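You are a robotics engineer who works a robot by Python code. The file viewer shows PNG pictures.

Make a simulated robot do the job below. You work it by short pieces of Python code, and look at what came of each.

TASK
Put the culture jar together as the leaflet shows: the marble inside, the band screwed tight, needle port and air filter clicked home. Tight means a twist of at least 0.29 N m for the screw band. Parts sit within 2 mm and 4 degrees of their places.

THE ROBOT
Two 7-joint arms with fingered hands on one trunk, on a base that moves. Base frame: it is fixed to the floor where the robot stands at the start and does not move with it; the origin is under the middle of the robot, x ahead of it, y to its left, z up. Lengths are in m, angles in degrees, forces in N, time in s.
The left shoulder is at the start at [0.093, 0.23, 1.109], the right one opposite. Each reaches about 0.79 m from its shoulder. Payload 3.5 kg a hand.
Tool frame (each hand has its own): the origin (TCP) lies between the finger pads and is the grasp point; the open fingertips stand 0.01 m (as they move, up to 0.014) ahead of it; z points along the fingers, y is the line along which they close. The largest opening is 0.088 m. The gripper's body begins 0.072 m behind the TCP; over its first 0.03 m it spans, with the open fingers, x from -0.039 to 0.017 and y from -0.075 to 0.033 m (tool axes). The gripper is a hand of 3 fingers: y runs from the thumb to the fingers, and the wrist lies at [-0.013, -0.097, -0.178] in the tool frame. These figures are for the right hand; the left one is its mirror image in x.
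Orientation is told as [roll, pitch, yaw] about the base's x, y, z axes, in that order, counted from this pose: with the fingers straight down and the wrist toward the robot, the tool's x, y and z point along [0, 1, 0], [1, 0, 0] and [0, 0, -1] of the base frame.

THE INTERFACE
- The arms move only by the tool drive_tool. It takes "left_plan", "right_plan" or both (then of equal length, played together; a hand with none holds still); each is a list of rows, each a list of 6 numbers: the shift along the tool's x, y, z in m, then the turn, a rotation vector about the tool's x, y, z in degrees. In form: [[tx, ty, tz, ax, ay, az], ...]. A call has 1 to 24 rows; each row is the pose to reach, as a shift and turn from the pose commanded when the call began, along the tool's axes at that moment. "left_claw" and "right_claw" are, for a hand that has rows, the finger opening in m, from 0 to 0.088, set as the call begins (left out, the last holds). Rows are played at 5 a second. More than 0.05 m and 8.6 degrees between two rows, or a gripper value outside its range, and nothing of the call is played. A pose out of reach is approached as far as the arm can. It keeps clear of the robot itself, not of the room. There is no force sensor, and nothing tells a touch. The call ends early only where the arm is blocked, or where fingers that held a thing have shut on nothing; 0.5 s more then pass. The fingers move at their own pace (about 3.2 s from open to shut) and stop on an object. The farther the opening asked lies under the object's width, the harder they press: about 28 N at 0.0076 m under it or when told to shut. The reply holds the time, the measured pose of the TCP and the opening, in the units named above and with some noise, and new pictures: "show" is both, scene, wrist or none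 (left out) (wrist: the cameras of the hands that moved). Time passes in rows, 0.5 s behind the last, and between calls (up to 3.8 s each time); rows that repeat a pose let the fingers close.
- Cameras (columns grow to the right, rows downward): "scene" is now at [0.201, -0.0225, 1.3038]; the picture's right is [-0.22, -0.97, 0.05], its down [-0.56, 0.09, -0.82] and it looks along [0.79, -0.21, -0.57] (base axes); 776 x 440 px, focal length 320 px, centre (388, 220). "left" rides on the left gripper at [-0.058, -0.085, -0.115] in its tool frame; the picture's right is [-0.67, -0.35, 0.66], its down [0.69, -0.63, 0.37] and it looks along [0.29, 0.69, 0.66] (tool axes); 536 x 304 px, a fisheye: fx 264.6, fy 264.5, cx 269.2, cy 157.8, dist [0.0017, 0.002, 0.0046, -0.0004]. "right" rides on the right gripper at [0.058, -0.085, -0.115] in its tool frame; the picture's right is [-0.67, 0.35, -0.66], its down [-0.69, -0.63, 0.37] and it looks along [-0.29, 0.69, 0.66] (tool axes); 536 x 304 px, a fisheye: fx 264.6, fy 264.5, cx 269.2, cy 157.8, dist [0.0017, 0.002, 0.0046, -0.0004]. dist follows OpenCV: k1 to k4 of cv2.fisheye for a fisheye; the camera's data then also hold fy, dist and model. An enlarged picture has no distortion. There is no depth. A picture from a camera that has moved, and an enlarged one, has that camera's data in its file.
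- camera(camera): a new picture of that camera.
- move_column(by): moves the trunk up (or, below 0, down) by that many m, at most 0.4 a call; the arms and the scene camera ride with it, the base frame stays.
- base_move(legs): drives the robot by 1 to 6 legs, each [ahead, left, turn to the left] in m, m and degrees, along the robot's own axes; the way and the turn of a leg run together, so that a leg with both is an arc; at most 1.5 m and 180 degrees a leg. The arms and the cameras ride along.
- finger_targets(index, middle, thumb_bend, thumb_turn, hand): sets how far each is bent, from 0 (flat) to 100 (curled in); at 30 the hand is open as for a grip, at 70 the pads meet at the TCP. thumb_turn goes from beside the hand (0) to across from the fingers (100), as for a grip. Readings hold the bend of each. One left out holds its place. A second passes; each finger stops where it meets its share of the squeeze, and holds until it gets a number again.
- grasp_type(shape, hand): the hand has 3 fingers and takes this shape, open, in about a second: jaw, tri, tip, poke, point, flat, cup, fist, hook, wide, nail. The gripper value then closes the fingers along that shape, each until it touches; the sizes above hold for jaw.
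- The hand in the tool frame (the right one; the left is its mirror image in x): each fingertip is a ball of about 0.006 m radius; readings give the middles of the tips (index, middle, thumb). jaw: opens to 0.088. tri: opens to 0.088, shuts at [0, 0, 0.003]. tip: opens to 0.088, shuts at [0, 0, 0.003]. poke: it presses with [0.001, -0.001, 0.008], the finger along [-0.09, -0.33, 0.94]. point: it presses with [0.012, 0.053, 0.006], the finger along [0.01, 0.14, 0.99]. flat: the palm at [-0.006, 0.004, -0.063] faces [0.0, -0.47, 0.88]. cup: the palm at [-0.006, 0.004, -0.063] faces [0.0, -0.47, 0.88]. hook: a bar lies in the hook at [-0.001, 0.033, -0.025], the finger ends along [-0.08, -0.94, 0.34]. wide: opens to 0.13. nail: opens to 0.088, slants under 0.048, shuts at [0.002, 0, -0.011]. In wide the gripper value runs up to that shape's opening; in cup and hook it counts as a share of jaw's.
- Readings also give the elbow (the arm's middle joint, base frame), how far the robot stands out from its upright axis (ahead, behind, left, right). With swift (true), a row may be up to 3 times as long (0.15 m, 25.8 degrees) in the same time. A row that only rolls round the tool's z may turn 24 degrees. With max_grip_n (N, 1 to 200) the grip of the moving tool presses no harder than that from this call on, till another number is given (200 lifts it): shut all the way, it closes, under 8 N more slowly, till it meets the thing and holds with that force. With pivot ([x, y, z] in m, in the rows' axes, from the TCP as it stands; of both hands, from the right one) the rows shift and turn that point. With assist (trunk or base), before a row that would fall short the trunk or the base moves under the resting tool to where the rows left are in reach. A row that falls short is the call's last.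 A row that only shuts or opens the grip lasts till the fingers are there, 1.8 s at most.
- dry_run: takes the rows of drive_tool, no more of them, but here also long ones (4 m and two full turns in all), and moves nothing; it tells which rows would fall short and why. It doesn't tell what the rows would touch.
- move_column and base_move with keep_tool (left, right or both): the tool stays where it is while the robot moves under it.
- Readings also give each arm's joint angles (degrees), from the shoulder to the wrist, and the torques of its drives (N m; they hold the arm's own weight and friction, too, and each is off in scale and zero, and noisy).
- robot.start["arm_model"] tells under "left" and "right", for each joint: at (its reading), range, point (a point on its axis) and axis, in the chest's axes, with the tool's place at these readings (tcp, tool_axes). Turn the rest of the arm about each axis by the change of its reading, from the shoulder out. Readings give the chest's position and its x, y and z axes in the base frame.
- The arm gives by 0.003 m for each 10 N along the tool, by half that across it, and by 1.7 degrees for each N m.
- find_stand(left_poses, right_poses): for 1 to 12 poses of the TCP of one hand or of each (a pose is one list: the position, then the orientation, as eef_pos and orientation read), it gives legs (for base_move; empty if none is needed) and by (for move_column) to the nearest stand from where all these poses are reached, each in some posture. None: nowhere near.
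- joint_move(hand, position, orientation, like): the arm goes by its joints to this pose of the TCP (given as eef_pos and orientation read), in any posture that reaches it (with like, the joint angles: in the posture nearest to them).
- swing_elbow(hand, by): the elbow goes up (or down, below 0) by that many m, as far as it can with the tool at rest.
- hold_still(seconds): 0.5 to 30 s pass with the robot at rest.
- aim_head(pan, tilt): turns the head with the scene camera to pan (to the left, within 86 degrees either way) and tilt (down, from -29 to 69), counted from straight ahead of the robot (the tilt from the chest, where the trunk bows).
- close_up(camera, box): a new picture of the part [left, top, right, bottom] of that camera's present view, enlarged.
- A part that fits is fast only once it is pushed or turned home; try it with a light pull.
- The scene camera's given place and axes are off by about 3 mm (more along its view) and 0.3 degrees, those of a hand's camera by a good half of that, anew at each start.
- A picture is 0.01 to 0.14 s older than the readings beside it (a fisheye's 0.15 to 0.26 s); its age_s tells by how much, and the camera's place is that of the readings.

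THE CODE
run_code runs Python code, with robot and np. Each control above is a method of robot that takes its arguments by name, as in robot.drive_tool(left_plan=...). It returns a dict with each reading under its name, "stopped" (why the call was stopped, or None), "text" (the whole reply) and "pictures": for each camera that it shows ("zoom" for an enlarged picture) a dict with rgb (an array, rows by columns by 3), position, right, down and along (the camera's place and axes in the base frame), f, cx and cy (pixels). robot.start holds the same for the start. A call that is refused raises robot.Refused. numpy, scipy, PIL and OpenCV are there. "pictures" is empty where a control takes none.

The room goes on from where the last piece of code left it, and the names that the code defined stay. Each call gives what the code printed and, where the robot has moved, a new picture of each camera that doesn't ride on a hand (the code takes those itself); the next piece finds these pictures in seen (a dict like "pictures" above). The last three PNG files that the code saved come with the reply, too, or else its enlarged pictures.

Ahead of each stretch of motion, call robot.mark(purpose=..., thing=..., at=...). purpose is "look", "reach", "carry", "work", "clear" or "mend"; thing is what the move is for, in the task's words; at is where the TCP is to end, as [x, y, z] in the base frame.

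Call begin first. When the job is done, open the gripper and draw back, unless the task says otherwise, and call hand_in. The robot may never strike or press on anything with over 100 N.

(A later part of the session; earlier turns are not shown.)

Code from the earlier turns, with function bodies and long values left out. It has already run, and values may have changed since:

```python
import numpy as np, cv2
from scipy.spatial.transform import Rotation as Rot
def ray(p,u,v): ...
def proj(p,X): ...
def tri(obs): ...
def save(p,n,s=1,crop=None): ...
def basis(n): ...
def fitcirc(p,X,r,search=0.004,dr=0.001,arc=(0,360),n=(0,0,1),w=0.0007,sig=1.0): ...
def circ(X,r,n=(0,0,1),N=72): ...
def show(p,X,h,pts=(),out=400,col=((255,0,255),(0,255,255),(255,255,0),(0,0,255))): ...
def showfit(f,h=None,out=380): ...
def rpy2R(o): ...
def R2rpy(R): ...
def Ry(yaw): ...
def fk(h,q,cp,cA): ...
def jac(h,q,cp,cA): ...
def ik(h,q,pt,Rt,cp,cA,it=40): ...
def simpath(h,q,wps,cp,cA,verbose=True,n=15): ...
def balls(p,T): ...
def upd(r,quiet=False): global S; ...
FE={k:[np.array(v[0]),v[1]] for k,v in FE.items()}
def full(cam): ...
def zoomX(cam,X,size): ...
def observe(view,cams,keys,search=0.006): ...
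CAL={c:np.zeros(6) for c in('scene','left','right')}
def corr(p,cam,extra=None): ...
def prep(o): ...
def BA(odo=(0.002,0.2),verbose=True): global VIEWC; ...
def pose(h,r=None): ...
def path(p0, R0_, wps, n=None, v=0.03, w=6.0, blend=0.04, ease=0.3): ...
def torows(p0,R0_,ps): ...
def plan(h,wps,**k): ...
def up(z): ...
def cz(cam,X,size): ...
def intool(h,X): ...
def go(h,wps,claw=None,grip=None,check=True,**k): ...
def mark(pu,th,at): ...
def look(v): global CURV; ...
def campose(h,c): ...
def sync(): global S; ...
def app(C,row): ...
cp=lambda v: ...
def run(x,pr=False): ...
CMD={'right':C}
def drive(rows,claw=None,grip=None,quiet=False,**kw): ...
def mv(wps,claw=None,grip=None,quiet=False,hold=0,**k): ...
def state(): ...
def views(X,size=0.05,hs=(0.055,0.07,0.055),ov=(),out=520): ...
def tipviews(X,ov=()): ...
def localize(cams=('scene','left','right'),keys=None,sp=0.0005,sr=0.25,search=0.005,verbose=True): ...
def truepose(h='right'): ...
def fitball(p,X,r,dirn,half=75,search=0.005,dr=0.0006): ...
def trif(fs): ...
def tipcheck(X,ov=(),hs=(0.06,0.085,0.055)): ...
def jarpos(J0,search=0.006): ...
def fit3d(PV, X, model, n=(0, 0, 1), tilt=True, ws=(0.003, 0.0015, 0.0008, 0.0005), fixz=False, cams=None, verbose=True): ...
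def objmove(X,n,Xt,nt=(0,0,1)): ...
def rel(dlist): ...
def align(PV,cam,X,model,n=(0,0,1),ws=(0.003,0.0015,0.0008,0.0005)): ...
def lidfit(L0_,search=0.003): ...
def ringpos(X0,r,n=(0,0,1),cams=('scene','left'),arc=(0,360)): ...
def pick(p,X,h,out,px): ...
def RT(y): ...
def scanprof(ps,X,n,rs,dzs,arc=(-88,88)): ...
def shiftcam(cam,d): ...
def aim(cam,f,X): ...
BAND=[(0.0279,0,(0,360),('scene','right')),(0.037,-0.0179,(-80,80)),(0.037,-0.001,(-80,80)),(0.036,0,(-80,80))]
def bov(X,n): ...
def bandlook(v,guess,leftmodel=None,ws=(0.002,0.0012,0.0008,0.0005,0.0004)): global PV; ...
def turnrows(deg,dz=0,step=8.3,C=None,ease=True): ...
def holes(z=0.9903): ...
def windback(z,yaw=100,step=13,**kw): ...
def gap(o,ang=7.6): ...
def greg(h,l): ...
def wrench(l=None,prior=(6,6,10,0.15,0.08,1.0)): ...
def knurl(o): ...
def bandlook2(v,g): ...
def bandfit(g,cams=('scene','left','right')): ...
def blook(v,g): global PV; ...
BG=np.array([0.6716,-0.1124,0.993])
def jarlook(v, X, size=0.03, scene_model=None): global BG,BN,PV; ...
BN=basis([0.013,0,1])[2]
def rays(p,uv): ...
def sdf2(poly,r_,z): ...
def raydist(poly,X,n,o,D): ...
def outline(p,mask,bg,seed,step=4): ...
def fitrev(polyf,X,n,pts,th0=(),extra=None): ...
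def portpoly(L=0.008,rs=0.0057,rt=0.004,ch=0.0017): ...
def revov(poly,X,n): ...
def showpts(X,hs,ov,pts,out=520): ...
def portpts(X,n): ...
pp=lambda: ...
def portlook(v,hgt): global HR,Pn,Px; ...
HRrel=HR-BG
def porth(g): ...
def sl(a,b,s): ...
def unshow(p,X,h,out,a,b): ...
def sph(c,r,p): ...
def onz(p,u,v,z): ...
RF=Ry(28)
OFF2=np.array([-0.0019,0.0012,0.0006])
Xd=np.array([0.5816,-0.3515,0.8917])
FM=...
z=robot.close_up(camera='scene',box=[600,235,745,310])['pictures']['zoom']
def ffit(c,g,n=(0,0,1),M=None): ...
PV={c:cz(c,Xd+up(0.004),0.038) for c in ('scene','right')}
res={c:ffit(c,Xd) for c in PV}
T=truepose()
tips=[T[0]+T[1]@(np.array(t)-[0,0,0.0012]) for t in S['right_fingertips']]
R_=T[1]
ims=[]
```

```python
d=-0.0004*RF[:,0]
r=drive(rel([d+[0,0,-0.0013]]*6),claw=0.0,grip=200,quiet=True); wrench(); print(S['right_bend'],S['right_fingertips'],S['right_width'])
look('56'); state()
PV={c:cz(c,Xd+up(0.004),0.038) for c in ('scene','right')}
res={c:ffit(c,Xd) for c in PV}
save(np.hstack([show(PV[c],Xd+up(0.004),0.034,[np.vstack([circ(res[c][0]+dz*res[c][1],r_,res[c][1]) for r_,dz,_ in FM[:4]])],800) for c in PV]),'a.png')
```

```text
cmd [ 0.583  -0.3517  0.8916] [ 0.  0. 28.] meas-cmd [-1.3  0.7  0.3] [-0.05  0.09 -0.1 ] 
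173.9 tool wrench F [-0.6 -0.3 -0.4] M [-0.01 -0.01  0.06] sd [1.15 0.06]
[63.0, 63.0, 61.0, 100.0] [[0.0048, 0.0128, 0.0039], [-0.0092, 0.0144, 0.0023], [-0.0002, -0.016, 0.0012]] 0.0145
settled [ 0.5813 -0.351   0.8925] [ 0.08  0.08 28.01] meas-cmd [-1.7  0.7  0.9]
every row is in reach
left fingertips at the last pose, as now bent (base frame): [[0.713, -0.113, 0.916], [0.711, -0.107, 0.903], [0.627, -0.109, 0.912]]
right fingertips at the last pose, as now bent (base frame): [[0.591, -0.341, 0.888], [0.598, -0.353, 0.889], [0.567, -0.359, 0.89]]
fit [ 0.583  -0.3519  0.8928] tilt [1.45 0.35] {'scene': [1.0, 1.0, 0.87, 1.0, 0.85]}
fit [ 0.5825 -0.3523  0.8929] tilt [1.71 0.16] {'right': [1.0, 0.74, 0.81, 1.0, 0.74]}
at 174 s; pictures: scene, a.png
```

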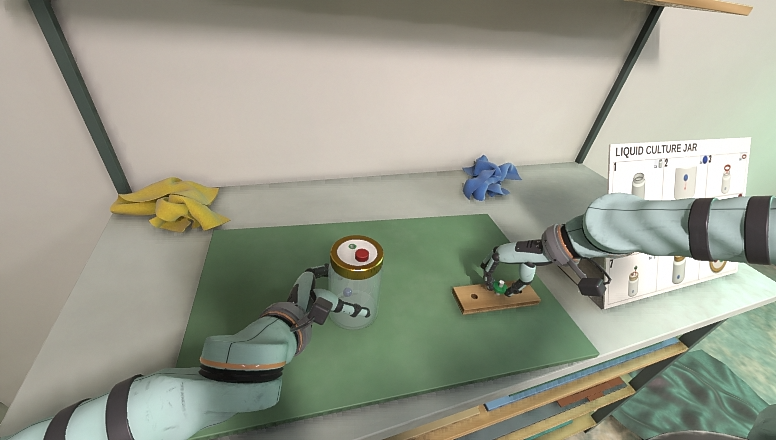

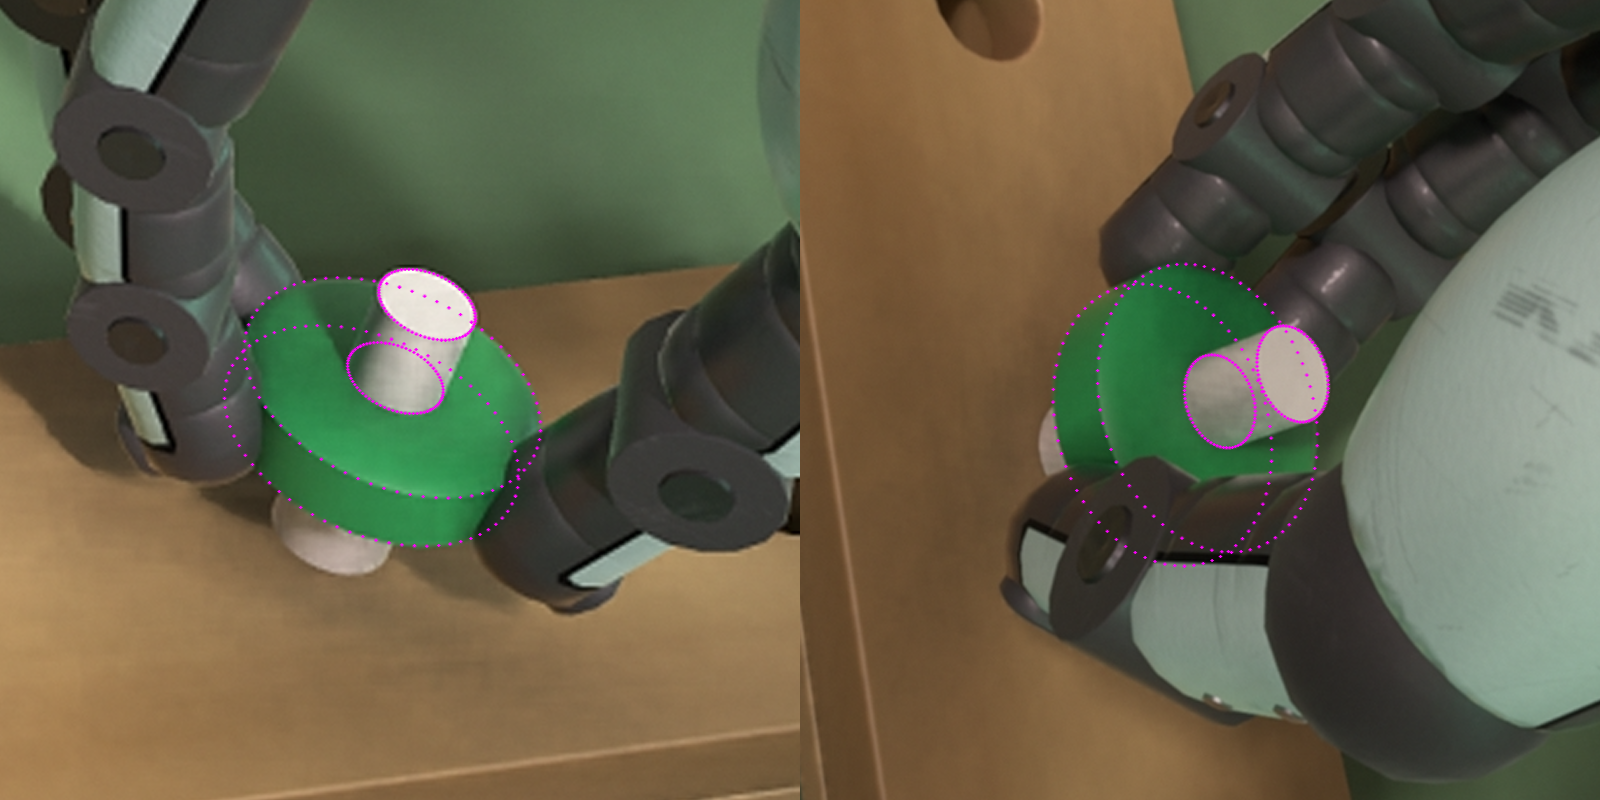

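```python
Xg,ng=res['scene']; shiftcam('right',Xg-res['right'][0])
T=truepose(); R_=T[1]; print('true-cmd',((T[0]-CMD['right'][0])*1e3).round(1),'disc in tool',(T[1].T@(Xg-T[0])*1e3).round(2))
tips=[T[0]+T[1]@(np.array(t)-[0,0,0.0008]) for t in S['right_fingertips']]; ims=[]
for i,dirn,r0 in((0,R_@[0,0,1],0.0057),(2,R_@[0,0.4,0.9],0.0066)):
    fs=[]
    for c in('scene','right'):
        g=tips[i]; p=cz(c,g,0.015); hf=50
        dd=dirn if c!='right' else (R_@[1,0.3,0.5] if i<2 else R_@[0.3,1,0.3])
        if c=='right': hf=40
        f=fitball(p,g,r0,dd,half=hf,search=0.002,dr=0); ims.append(showfit(f,0.02,312)); fs.append(f)
    X,e=tri([(f['p'],*proj(f['p'],f['X'])[0]) for f in fs]); print(i,'ball-disc in tool axes',(R_.T@(X-Xg)*1e3).round(1),e,[round(f['frac'],2) for f in fs])
save(np.hstack(ims),'a.png')
FT=T[1].T@(Xg-T[0]); FN=T[1].T@ng
PV={'scene':cz('scene',BG,0.045)}; BG,BN=fit3d(PV,BG,BAND,n=BN,cams=('scene',),ws=(0.002,0.0012,0.0008,0.0005,0.0004)); HR=BG+HRrel
g=HR+[0.0257,0.0018,-0.0003]; PV={'scene':cz('scene',g,0.02)}
f=fitcirc(PV['scene'],g,0.0057,0.003,0.0,n=BN); o_,d=ray(PV['scene'],*proj(PV['scene'],f['X'])[0]); HG=o_+d*((BG-0.002*BN-o_)@BN)/(d@BN); print('HG',HG,HG-HR,f['frac']); HGrel=HG-BG
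save(show(PV['scene'],HG,0.02,[circ(HG,0.0057),circ(HG,0.0034)],600),'b.png')
```

```text
true-cmd [-1.2  1.   0.9] disc in tool [-1.64  0.46 -0.35]
0 ball-disc in tool axes [ 8.8 12.5  1.8] [0.0001, 0.0001] [0.74, 0.7]
2 ball-disc in tool axes [  2.2 -15.6   0.9] [0.0004, 0.0004] [0.79, 0.7]
fit [ 0.6713 -0.1124  0.9931] tilt [ 0.78 -0.09] {'scene': [1.0, 1.0, 1.0, 1.0]}
HG [ 0.6856 -0.1119  0.9909] [ 0.0261  0.0016 -0.0004] 1.0
at 174 s; pictures: a.png, b.png
```

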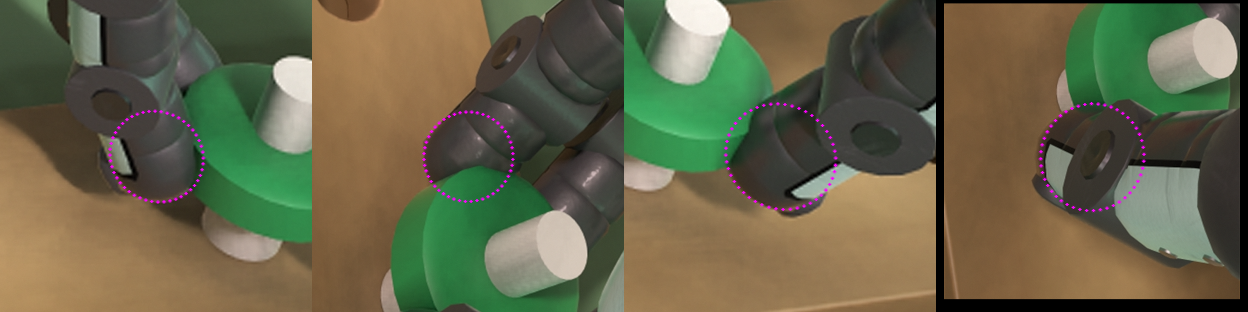

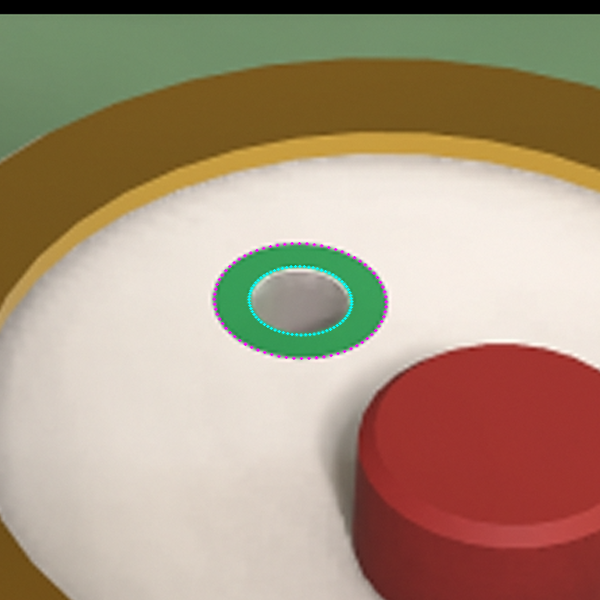

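```python
C=CMD['right']; R70=Ry(70)
def rot_to(a,b):
    ax=np.cross(a,b); s=np.linalg.norm(ax); return Rot.from_rotvec(ax/max(s,1e-9)*np.arcsin(s)).as_matrix()
RI2=rot_to(R70@FN,BN)@R70
fin=HG+0.015*BN-RI2@FT-OFF2; hov=fin+0.022*BN; print(fin,R2rpy(RI2))
mark('carry','air filter',list(fin))
p0=C[0]+0.016*ng
pre=[(C[0]+s*ng,C[1]) for s in (0.002,0.0055,0.010,0.016)]
mid=np.array([0.607,-0.296,1.04])
ps=pre+path(p0,C[1],[(p0+up(0.05),sl(C[1],RI2,0.05)),(mid,sl(C[1],RI2,0.35)),(hov+up(0.028),RI2),(hov,RI2)],n=19,blend=0.045,ease=0.22)
for p_,R_ in ps: print(p_,round(np.linalg.norm(p_[:2]-BG[:2]),3),round(p_[2]-0.026,3))
rows=torows(*C,ps); rows+=[rows[-1]]; d=robot.dry_run(right_plan=rows); print(d['text'])
if 'every row is in reach' in d['text']:
    r=drive(rows,quiet=True); print(S['right_fingertips'],S['right_width'])
    jarlook('57',HG+0.02*BN,0.036); HG=BG+HGrel; HR=BG+HRrel
    save(np.hstack([show(PV[c],HG+0.022*BN,0.036,[],600) for c in CAL]),'a.png')
```

```text
[ 0.686 -0.113  1.005] [ 0.4727 -1.1859 69.9778]
[ 0.583  -0.3517  0.8936] 0.255 0.868
[ 0.5831 -0.3517  0.8971] 0.255 0.871
[ 0.5832 -0.3517  0.9016] 0.255 0.876
[ 0.5834 -0.3516  0.9076] 0.255 0.882
[ 0.5834 -0.3516  0.9141] 0.255 0.888
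[ 0.5834 -0.3516  0.9262] 0.255 0.9
[ 0.5837 -0.351   0.9411] 0.254 0.915
[ 0.5859 -0.3457  0.9599] 0.248 0.934
[ 0.5906 -0.3347  0.982 ] 0.236 0.956
[ 0.5966 -0.3206  1.0036] 0.221 0.978
[ 0.6026 -0.3065  1.0205] 0.206 0.994
[ 0.6096 -0.2901  1.0328] 0.188 1.007
[ 0.6177 -0.2713  1.0405] 0.168 1.015
[ 0.6268 -0.2503  1.0437] 0.145 1.018
[ 0.6363 -0.2285  1.0455] 0.121 1.02
[ 0.6457 -0.2067  1.0473] 0.098 1.021
[ 0.6551 -0.1849  1.0491] 0.074 1.023
[ 0.6645 -0.1632  1.0509] 0.051 1.025
[ 0.6759 -0.137   1.0522] 0.025 1.026
[ 0.6838 -0.1188  1.049 ] 0.014 1.023
[ 0.6862 -0.1132  1.043 ] 0.015 1.017
[ 0.6863 -0.113   1.0333] 0.015 1.007
[ 0.6863 -0.113   1.027 ] 0.015 1.001
every row is in reach
right fingertips at the last pose, as now bent (base frame): [[0.684, -0.098, 1.023], [0.699, -0.102, 1.024], [0.679, -0.127, 1.025]]
  cmd [ 0.6863 -0.113   1.027 ] [ 0.47 -1.19 69.98] meas-cmd [-2.6  0.7  1.4] [-0.01 -0.07 -0.08] 
[[0.0052, 0.0122, 0.0026], [-0.0092, 0.0144, 0.0023], [0.0003, -0.0154, 0.0021]] 0.013
settled [ 0.6835 -0.11    1.0283] [ 0.54 -1.12 69.85] meas-cmd [-2.8  3.   1.4]
every row is in reach
left fingertips at the last pose, as now bent (base frame): [[0.713, -0.113, 0.916], [0.711, -0.107, 0.903], [0.627, -0.109, 0.912]]
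right fingertips at the last pose, as now bent (base frame): [[0.683, -0.099, 1.024], [0.699, -0.102, 1.024], [0.679, -0.126, 1.025]]
fit [ 0.6713 -0.1124  0.9931] tilt [ 0.77 -0.12] {'scene': [0.98, 1.0, 1.0, 1.0]}
fit [ 0.6715 -0.1122  0.9929] tilt [0.77 0.05] {'left': [0.93, 0.93, 0.94, 0.93]}
fit [ 0.6712 -0.1103  0.9931] tilt [ 1.09 -0.76] {'right': [0.95, 1.0, 1.0, 0.94]}
at 179 s; pictures: scene, c.png, a.png
```

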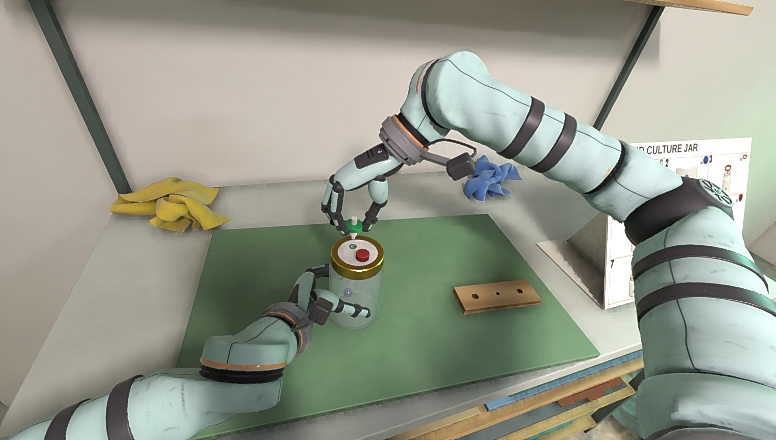

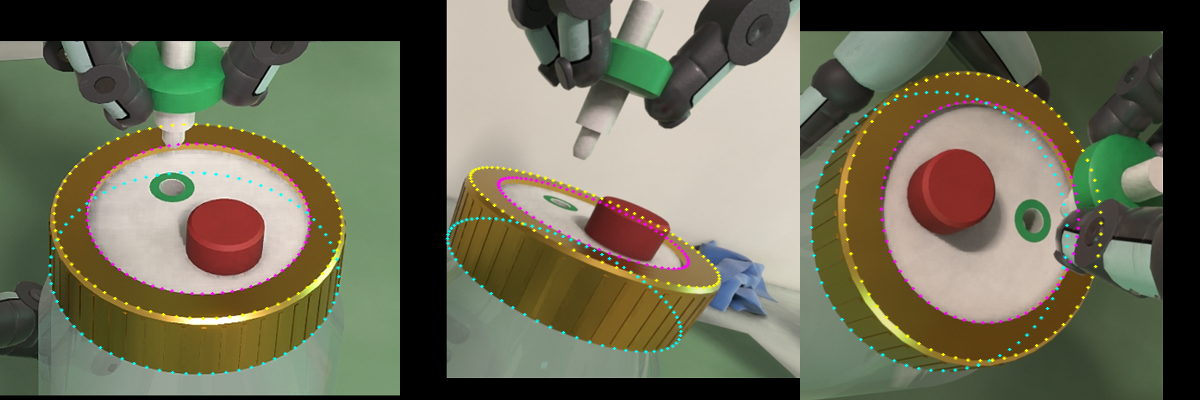

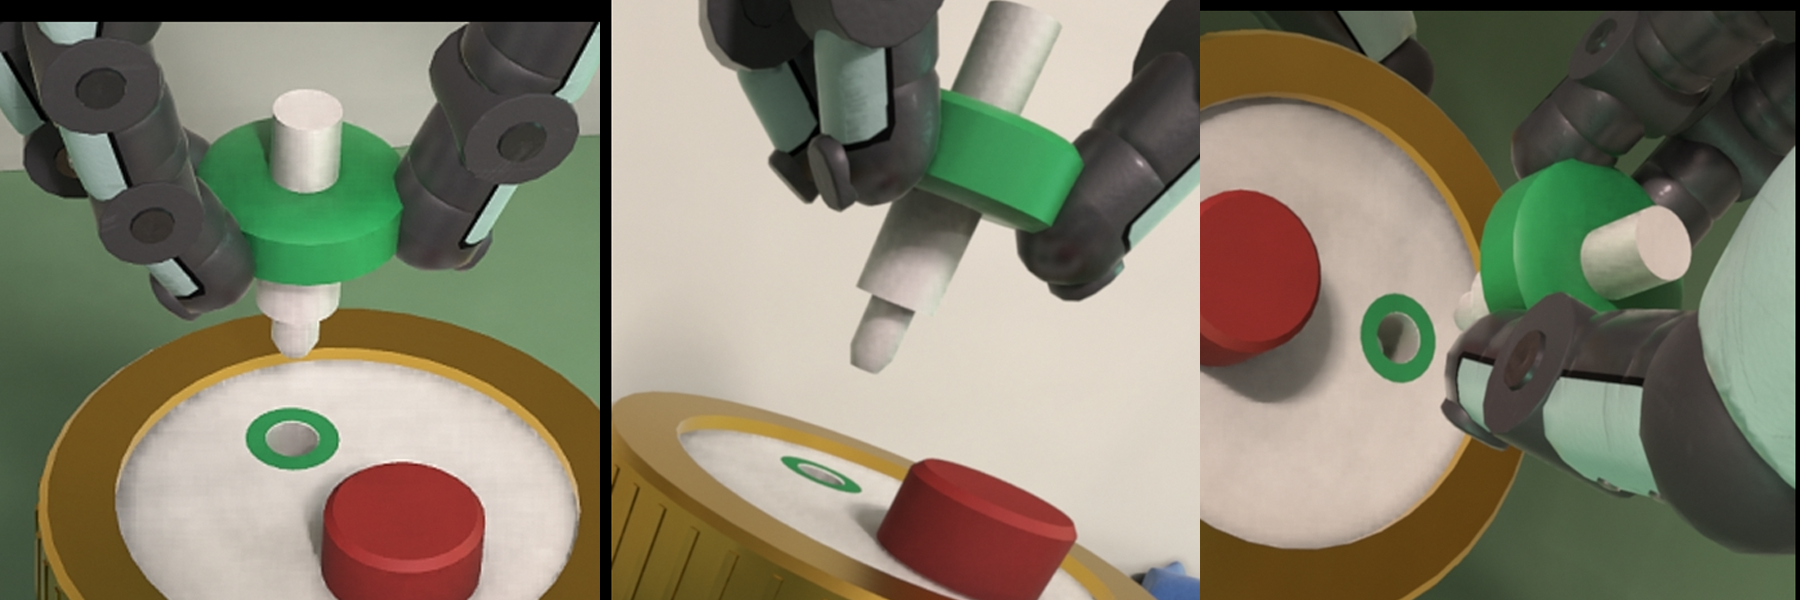

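```python
g=HG+0.037*BN
res={c:ffit(c,g,BN) for c in ('scene','right')}
p=PV['left']; print(p['rgb'].shape); save(p['rgb'],'a.png')
for X_ in (g-0.02*BN,g-0.01*BN,g+0.01*BN,g-0.02*BN+[0.01,0,0]):
    u,v=proj(p,X_)[0]; print(u,v,p['rgb'][int(v),int(u)])
```

```text
fit [ 0.6855 -0.1112  1.0289] tilt [ 0.83 -0.09] {'scene': [1.0, 0.98, 0.87, 1.0, 0.83]}
fit [ 0.6861 -0.1125  1.0288] tilt [ 0.31 -0.17] {'right': [1.0, 0.82, 0.85, 1.0, 0.78]}
(536, 536, 3)
209.36159074879714 285.1337411521082 [195 182 175]
240.99686728160313 216.3841409924409 [155 145 140]
314.87901329874757 55.82388818890968 [196 188 180]
175.36479452425925 266.8317482398071 [220 211 197]
at 179 s; pictures: a.png
```

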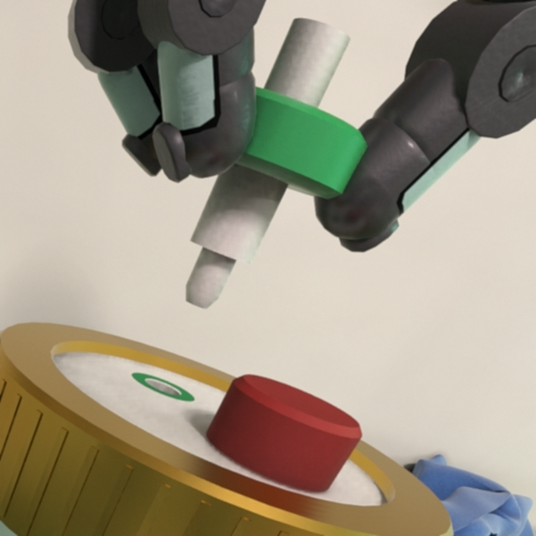

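```python
tipL=(PV['left'],197.5,304.5)
tipS=(PV['scene'],*proj(PV['scene'],res['scene'][0]-0.023*res['scene'][1])[0])
X,e=tri([tipL,tipS]); print('tip-hole',((X-HG)*1e3).round(2),e)
X2,e=tri([(PV['left'],322,27),(PV['scene'],*proj(PV['scene'],res['scene'][0]+0.013*res['scene'][1])[0])]); print('top-hole',((X2-HG)*1e3).round(2),e,np.linalg.norm(X2-X))
n_=(X2-X)/np.linalg.norm(X2-X); print(np.degrees(n_[:2]))
FP=[(0.004,0.013),(0.004,0.004),(0.0124,0.003),(0.0124,-0.003),(0.005,-0.004),(0.005,-0.015),(0.003,-0.015),(0.003,-0.0205),(0.0018,-0.023)]
save(np.hstack([show(PV[c],HG+0.022*BN,0.036,revov(FP,X2-0.013*n_,n_)+[circ(HG,0.0057,BN)],600) for c in CAL]),'a.png')
```

```text
tip-hole [ 0.85 -0.02 13.79] [0.0, 0.0]
top-hole [ 1.41  0.06 50.01] [0.0001, 0.0001] 0.036227699057404285
[0.8858 0.1293]
at 179 s; pictures: a.png
```

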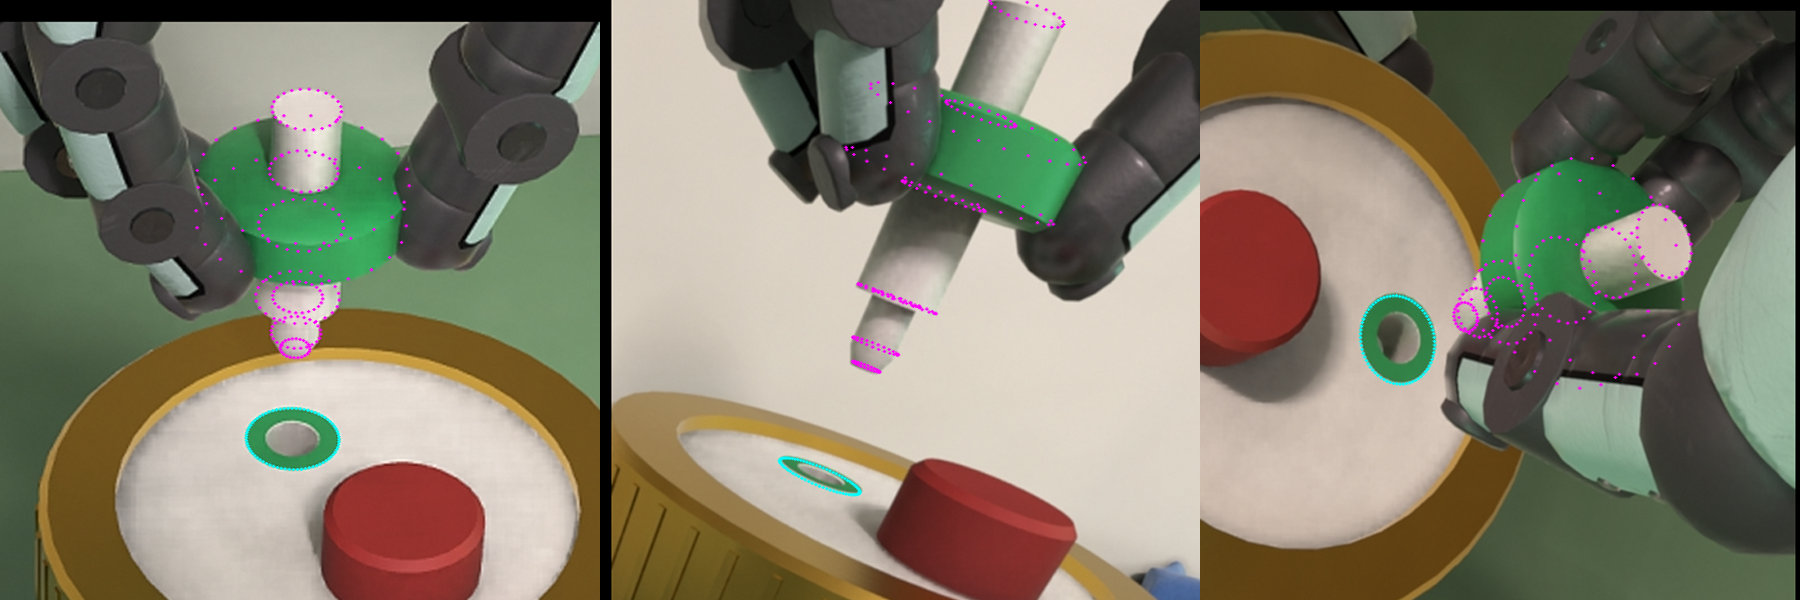

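```python
d=np.array([-0.0007,0.0,-0.0115])
r=drive(rel([d*0.3,d*0.7,d*0.95,d]),quiet=True); wrench()
def flook(v,h):
    global HG,HR,res,Fx,Fn
    jarlook(v,HG+(h-0.008)*BN,0.03); HG=BG+HGrel; HR=BG+HRrel
    res={c:ffit(c,HG+h*BN,BN) for c in ('scene','right')}
    Fx,e=tri([(PV[c],*proj(PV[c],res[c][0])[0]) for c in res]); Fn=basis(np.mean([res[c][1] for c in res],0))[2]
    for c in res:
        o_,d=ray(PV[c],*proj(PV[c],res[c][0])[0]); A=np.c_[d,-BN]; t=np.linalg.lstsq(A,HG-o_,rcond=None)[0]; print(c,'disc height if on axis',round(t[1]*1e3,2),'miss',((o_+t[0]*d-HG-t[1]*BN)*1e3).round(2))
    print('tip-hole',((Fx-0.023*Fn-HG)*1e3).round(2),e,'tilt rel',np.degrees((Fn-BN)[:2]).round(2))
    save(np.hstack([show(PV[c],HG+(h-0.01)*BN,0.028,revov(FP,Fx,Fn)+[circ(HG,0.0057,BN)],600) for c in CAL]),'a.png')
flook('58',0.025)
```

```text
cmd [ 0.6856 -0.113   1.0155] [ 0.47 -1.19 69.98] meas-cmd [-0.7  1.2  1.3] [-0.01 -0.07 -0.08] 
180.3 tool wrench F [0.7 0.1 0. ] M [ 0.02 -0.03  0.03] sd [0.77 0.06]
settled [ 0.6839 -0.111   1.0167] [ 0.59 -1.21 69.99] meas-cmd [-1.6  2.   1.3]
every row is in reach
left fingertips at the last pose, as now bent (base frame): [[0.713, -0.113, 0.916], [0.712, -0.107, 0.903], [0.627, -0.109, 0.912]]
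right fingertips at the last pose, as now bent (base frame): [[0.682, -0.099, 1.013], [0.698, -0.103, 1.013], [0.678, -0.126, 1.013]]
fit [ 0.6713 -0.1125  0.993 ] tilt [ 0.79 -0.12] {'scene': [0.91, 1.0, 1.0, 1.0]}
fit [ 0.6714 -0.1123  0.9928] tilt [0.82 0.03] {'left': [0.93, 0.98, 0.94, 0.93]}
fit [ 0.6714 -0.1112  0.9932] tilt [ 1.1  -0.79] {'right': [0.92, 0.96, 1.0, 0.84]}
fit [ 0.685  -0.1114  1.017 ] tilt [-0.83  0.01] {'scene': [1.0, 0.94, 0.87, 1.0, 0.83]}
fit [ 0.6855 -0.1124  1.0168] tilt [-1.19 -0.1 ] {'right': [0.99, 0.86, 0.85, 1.0, 0.81]}
scene disc height if on axis 25.26 miss [-0.01 -0.02  0.  ]
right disc height if on axis 25.24 miss [ 0.03 -0.04 -0.  ]
tip-hole [ 0.78 -0.07  2.23] [0.0, 0.0] tilt rel [-1.8   0.08]
at 180 s; pictures: scene, c.png, a.png
```

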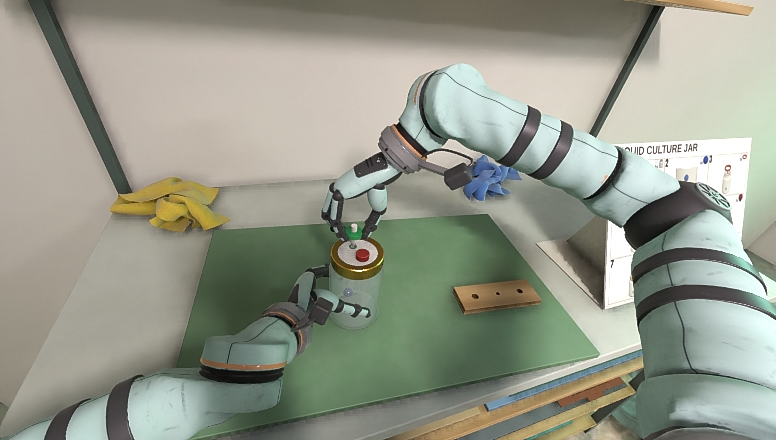

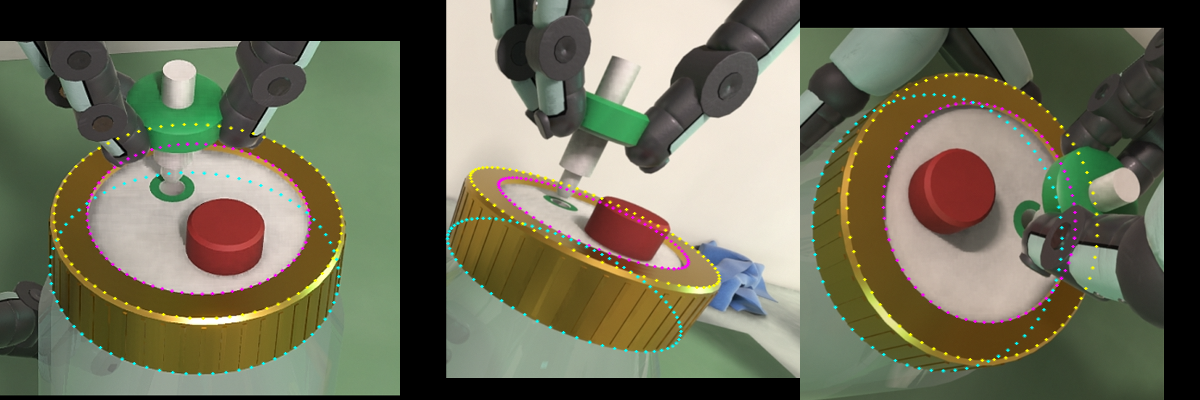

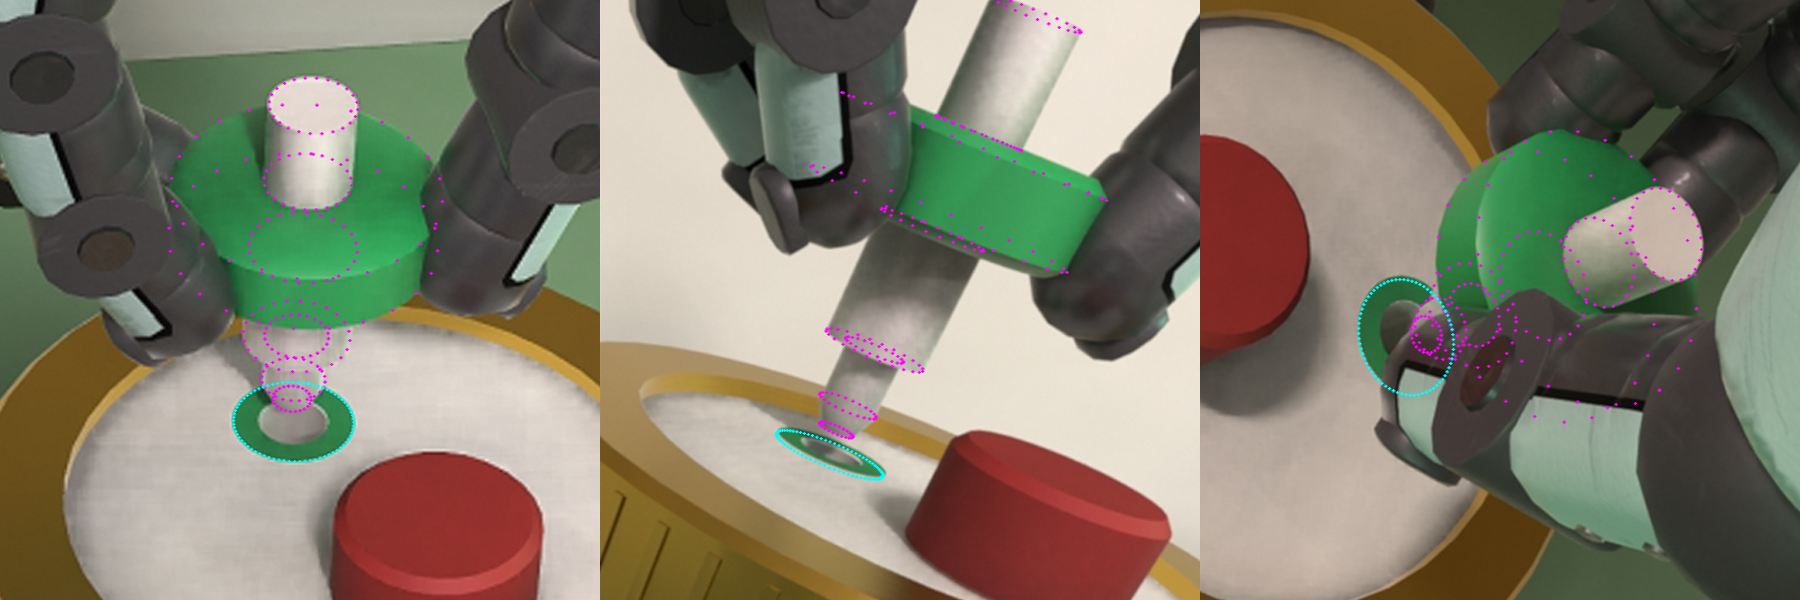

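```python
C=CMD['right']; mark('work','air filter',list(C[0]+[-0.0002,0,-0.0135]))
r=drive(rel([[-0.0007,0,-0.0012],[-0.0007,0,-0.0038],[-0.0004,0,-0.0066],[-0.0002,0,-0.0092],[-0.0002,0,-0.0115],[-0.0002,0,-0.0135]]),quiet=True); wrench(); print(S['right_fingertips'],S['right_width'])
flook('59',0.016)
```

```text
cmd [ 0.6854 -0.113   1.002 ] [ 0.47 -1.19 69.98] meas-cmd [-1.9  2.3  5. ] [ 0.08 -0.11 -0.08] 
181.7 tool wrench F [-2.5  0.3  6.7] M [-0.01 -0.04  0.06] sd [0.78 0.06]
[[0.0052, 0.0122, 0.0026], [-0.0096, 0.0134, 0.0029], [0.0012, -0.015, 0.0023]] 0.0136
settled [ 0.6807 -0.1119  1.0066] [ 0.58 -1.26 69.86] meas-cmd [-4.6  1.1  4.7]
every row is in reach
left fingertips at the last pose, as now bent (base frame): [[0.713, -0.113, 0.916], [0.712, -0.108, 0.904], [0.627, -0.109, 0.911]]
right fingertips at the last pose, as now bent (base frame): [[0.682, -0.099, 0.999], [0.697, -0.103, 0.999], [0.677, -0.126, 1.0]]
fit [ 0.6709 -0.1124  0.9929] tilt [ 0.5  -0.04] {'scene': [0.88, 1.0, 1.0, 1.0]}
fit [ 0.6711 -0.1124  0.9928] tilt [0.59 0.11] {'left': [0.94, 0.96, 0.93, 0.92]}
fit [ 0.6687 -0.1122  0.9933] tilt [ 0.95 -0.72] {'right': [0.88, 1.0, 1.0, 0.9]}
fit [ 0.6835 -0.111   1.0074] tilt [ 0.43 -0.03] {'scene': [1.0, 0.92, 0.83, 1.0, 0.87]}
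fit [ 0.6844 -0.1123  1.0071] tilt [ 0.19 -0.17] {'right': [0.99, 0.84, 0.83, 1.0, 0.81]}
scene disc height if on axis 15.04 miss [-0.05 -0.1   0.  ]
right disc height if on axis 15.35 miss [-0.05  0.07  0.  ]
tip-hole [-0.17  0.06 -7.68] [0.0001, 0.0001] tilt rel [-0.18 -0.06]
at 182 s; pictures: scene, c.png, a.png
```

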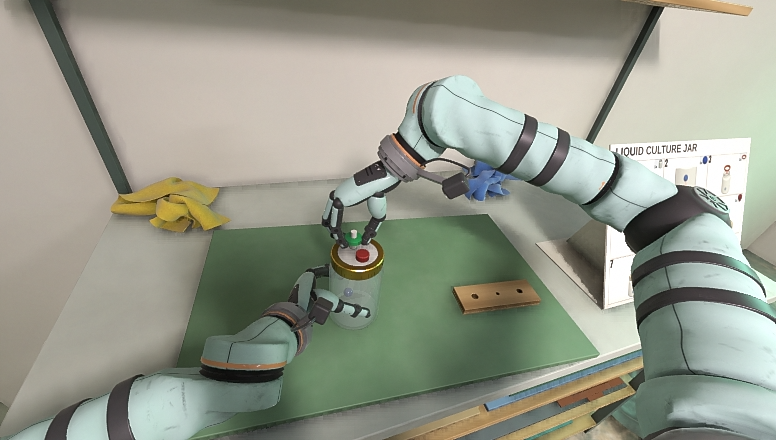

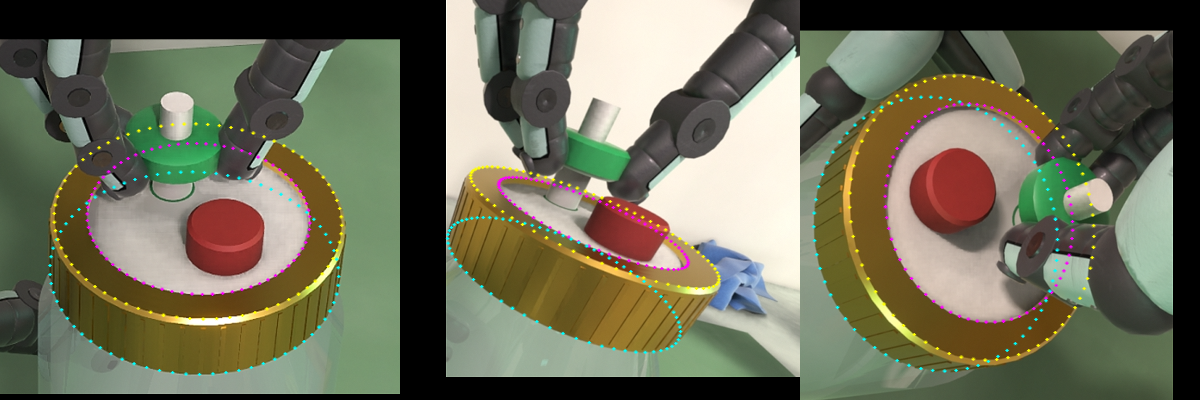

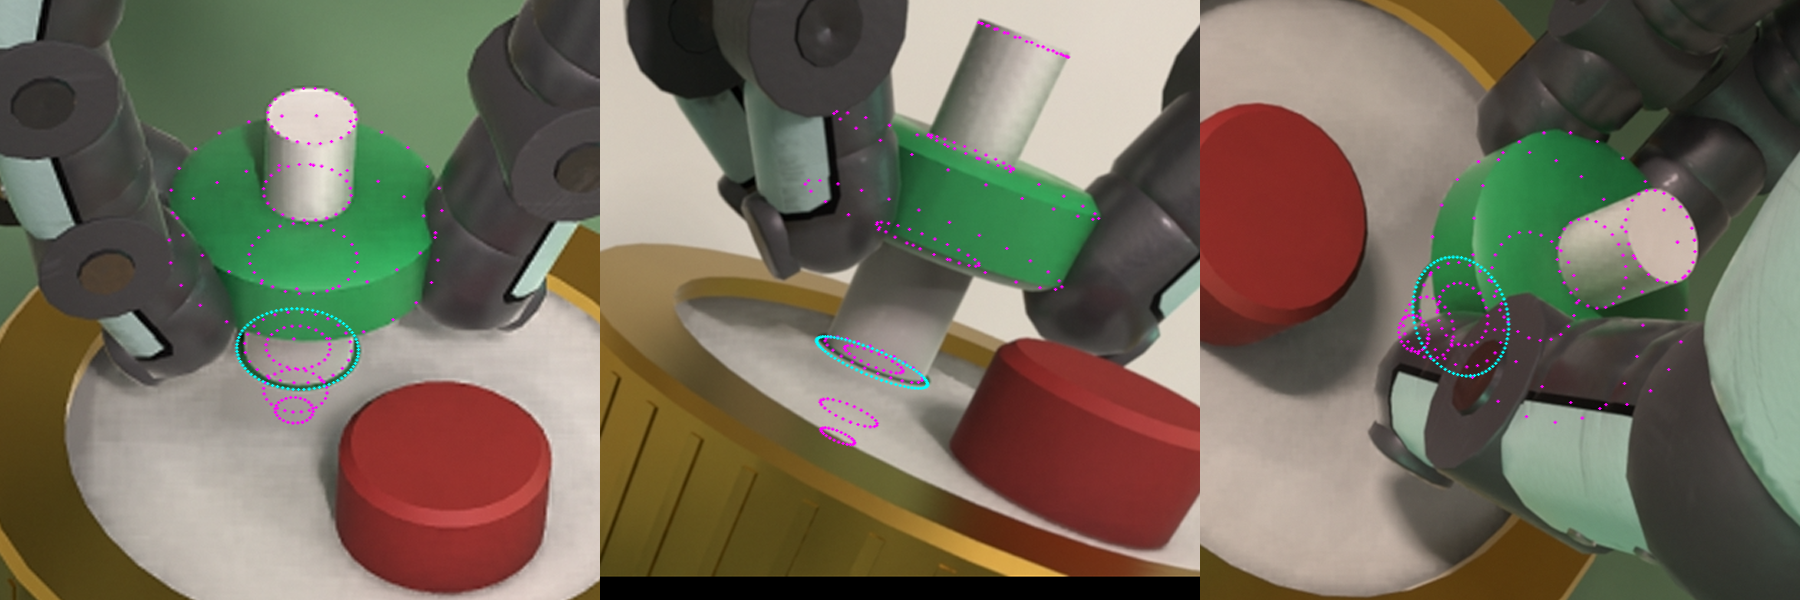

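```python
C=CMD['right']; mark('work','air filter',list(C[0]+[0,0,0.0048]))
r=drive(rel([[0,0,0.002],[0,0,0.0037],[0,0,0.0048]]),quiet=True); wrench(); print(S['right_fingertips'],S['right_width'])
flook('60',0.0155)
```

```text
cmd [ 0.6854 -0.113   1.0068] [ 0.47 -1.19 69.98] meas-cmd [-2.8  0.2 -0.2] [ 0.02  0.02 -0.08] 
182.3 tool wrench F [-0.1 -0.3  0.8] M [ 0.03 -0.02  0.01] sd [0.78 0.06]
[[0.0052, 0.0122, 0.0026], [-0.0105, 0.0146, 0.0037], [-0.0003, -0.0146, 0.0018]] 0.0135
settled [ 0.6819 -0.1123  1.0065] [ 0.67 -1.14 69.82] meas-cmd [-3.5  0.7 -0.2]
every row is in reach
left fingertips at the last pose, as now bent (base frame): [[0.713, -0.113, 0.916], [0.711, -0.107, 0.903], [0.627, -0.109, 0.912]]
right fingertips at the last pose, as now bent (base frame): [[0.682, -0.099, 1.004], [0.698, -0.102, 1.004], [0.678, -0.126, 1.005]]
fit [ 0.6711 -0.1128  0.9929] tilt [ 0.4  -0.23] {'scene': [0.9, 1.0, 1.0, 1.0]}
fit [ 0.671  -0.1126  0.9928] tilt [0.39 0.02] {'left': [0.93, 0.98, 0.91, 0.89]}
fit [ 0.6701 -0.1127  0.9933] tilt [ 0.85 -0.61] {'right': [0.86, 0.96, 1.0, 0.87]}
fit [ 0.6846 -0.112   1.0066] tilt [ 0.65 -0.02] {'scene': [1.0, 1.0, 0.91, 1.0, 0.83]}
fit [ 0.6848 -0.1126  1.0069] tilt [ 0.17 -0.09] {'right': [1.0, 0.82, 0.83, 1.0, 0.8]}
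scene disc height if on axis 15.0 miss [-0.06 -0.11 -0.  ]
right disc height if on axis 15.34 miss [-0.13  0.18  0.  ]
tip-hole [-0.37  0.05 -7.6 ] [0.0001, 0.0001] tilt rel [0.01 0.17]
at 182 s; pictures: scene, c.png, a.png
```

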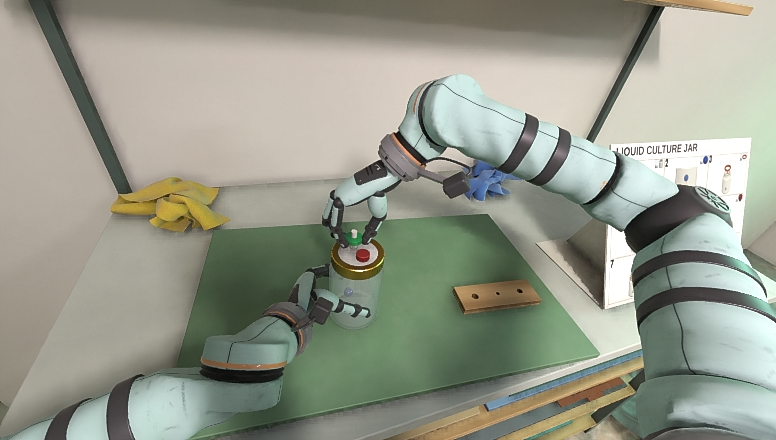

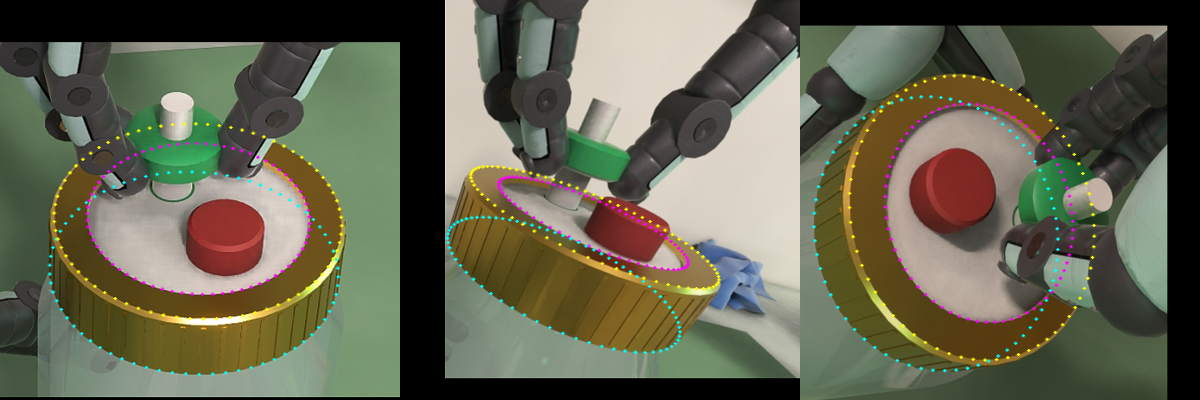

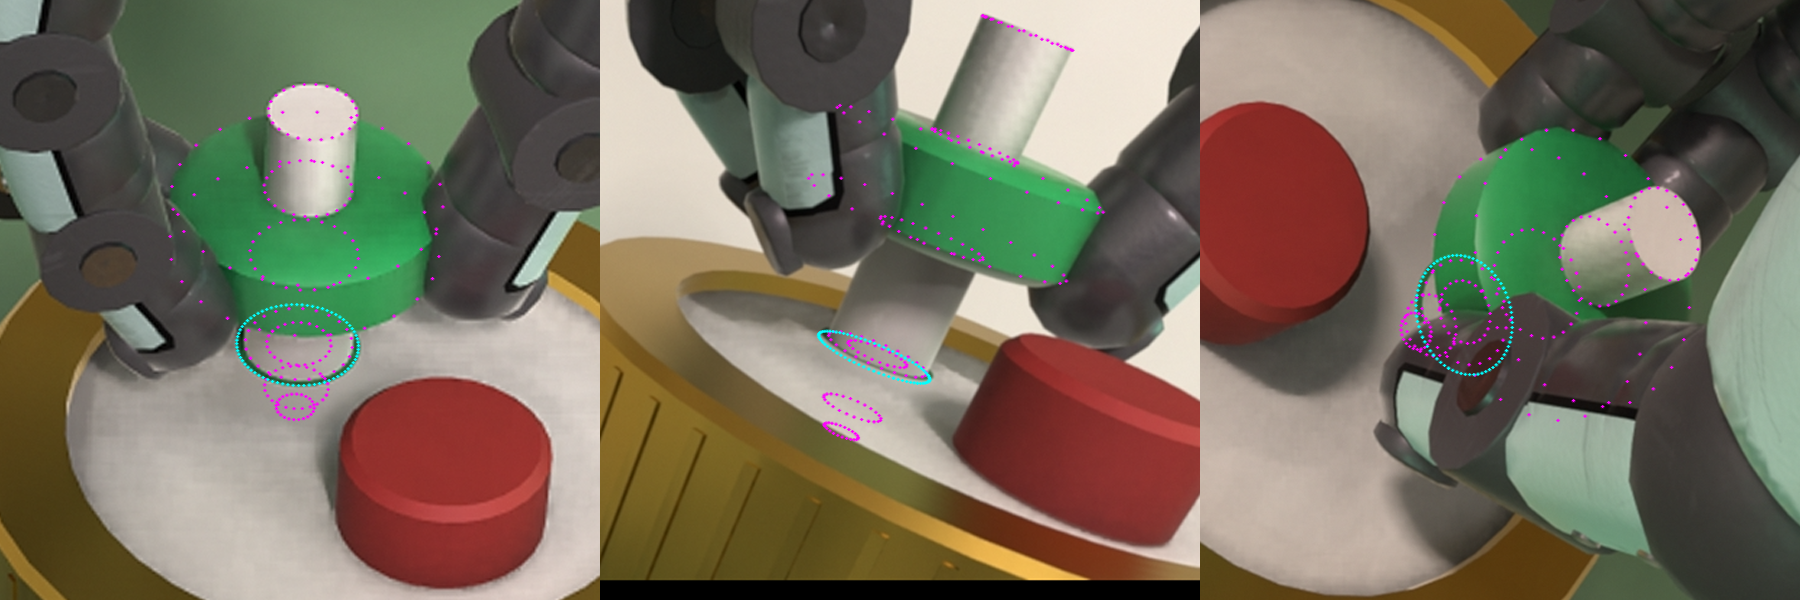

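```python
C=CMD['right']; mark('work','air filter',list(C[0]+[0,0,0.0018]))
r=drive(rel([[0,0,0.0009],[0,0,0.0016],[0,0,0.0018]]),quiet=True); wrench(); print(S['right_fingertips'],S['right_width'],S['left_joint torques'])
flook('61',0.0155)
```

```text
cmd [ 0.6854 -0.113   1.0086] [ 0.47 -1.19 69.98] meas-cmd [-0.4  1.  -1.2] [ 0.02  0.02 -0.08] 
183.1 tool wrench F [ 1.6  0.1 -5.2] M [ 0.03 -0.01 -0.06] sd [0.78 0.06]
[[0.0052, 0.0122, 0.0026], [-0.0105, 0.0146, 0.0037], [-0.0003, -0.0146, 0.0018]] 0.0134 [11.81, 1.52, 5.44, 1.57, -0.06, -0.06, 0.09]
settled [ 0.6837 -0.1122  1.0078] [ 0.65 -1.17 69.82] meas-cmd [-1.7  0.8 -0.7]
every row is in reach
left fingertips at the last pose, as now bent (base frame): [[0.713, -0.113, 0.916], [0.711, -0.107, 0.903], [0.627, -0.11, 0.913]]
right fingertips at the last pose, as now bent (base frame): [[0.682, -0.099, 1.006], [0.698, -0.102, 1.006], [0.678, -0.126, 1.006]]
fit [ 0.6722 -0.1135  0.9931] tilt [ 1.2  -0.35] {'scene': [0.88, 1.0, 1.0, 1.0]}
fit [ 0.6719 -0.1131  0.9932] tilt [ 1.1  -0.16] {'left': [0.93, 0.98, 0.91, 0.98]}
fit [ 0.6722 -0.1128  0.9942] tilt [ 1.34 -0.8 ] {'right': [0.87, 1.0, 1.0, 0.84]}
fit [ 0.6858 -0.1124  1.0068] tilt [ 1.25 -0.14] {'scene': [1.0, 0.94, 0.91, 1.0, 1.0]}
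fit [ 0.6861 -0.113   1.0067] tilt [ 0.84 -0.31] {'right': [0.99, 0.8, 0.87, 1.0, 0.78]}
scene disc height if on axis 14.86 miss [ 0.02  0.03 -0.  ]
right disc height if on axis 15.05 miss [-0.28  0.41  0.01]
tip-hole [-0.57  0.28 -7.69] [0.0, 0.0] tilt rel [-0.15  0.13]
at 183 s; pictures: scene, c.png, a.png
```

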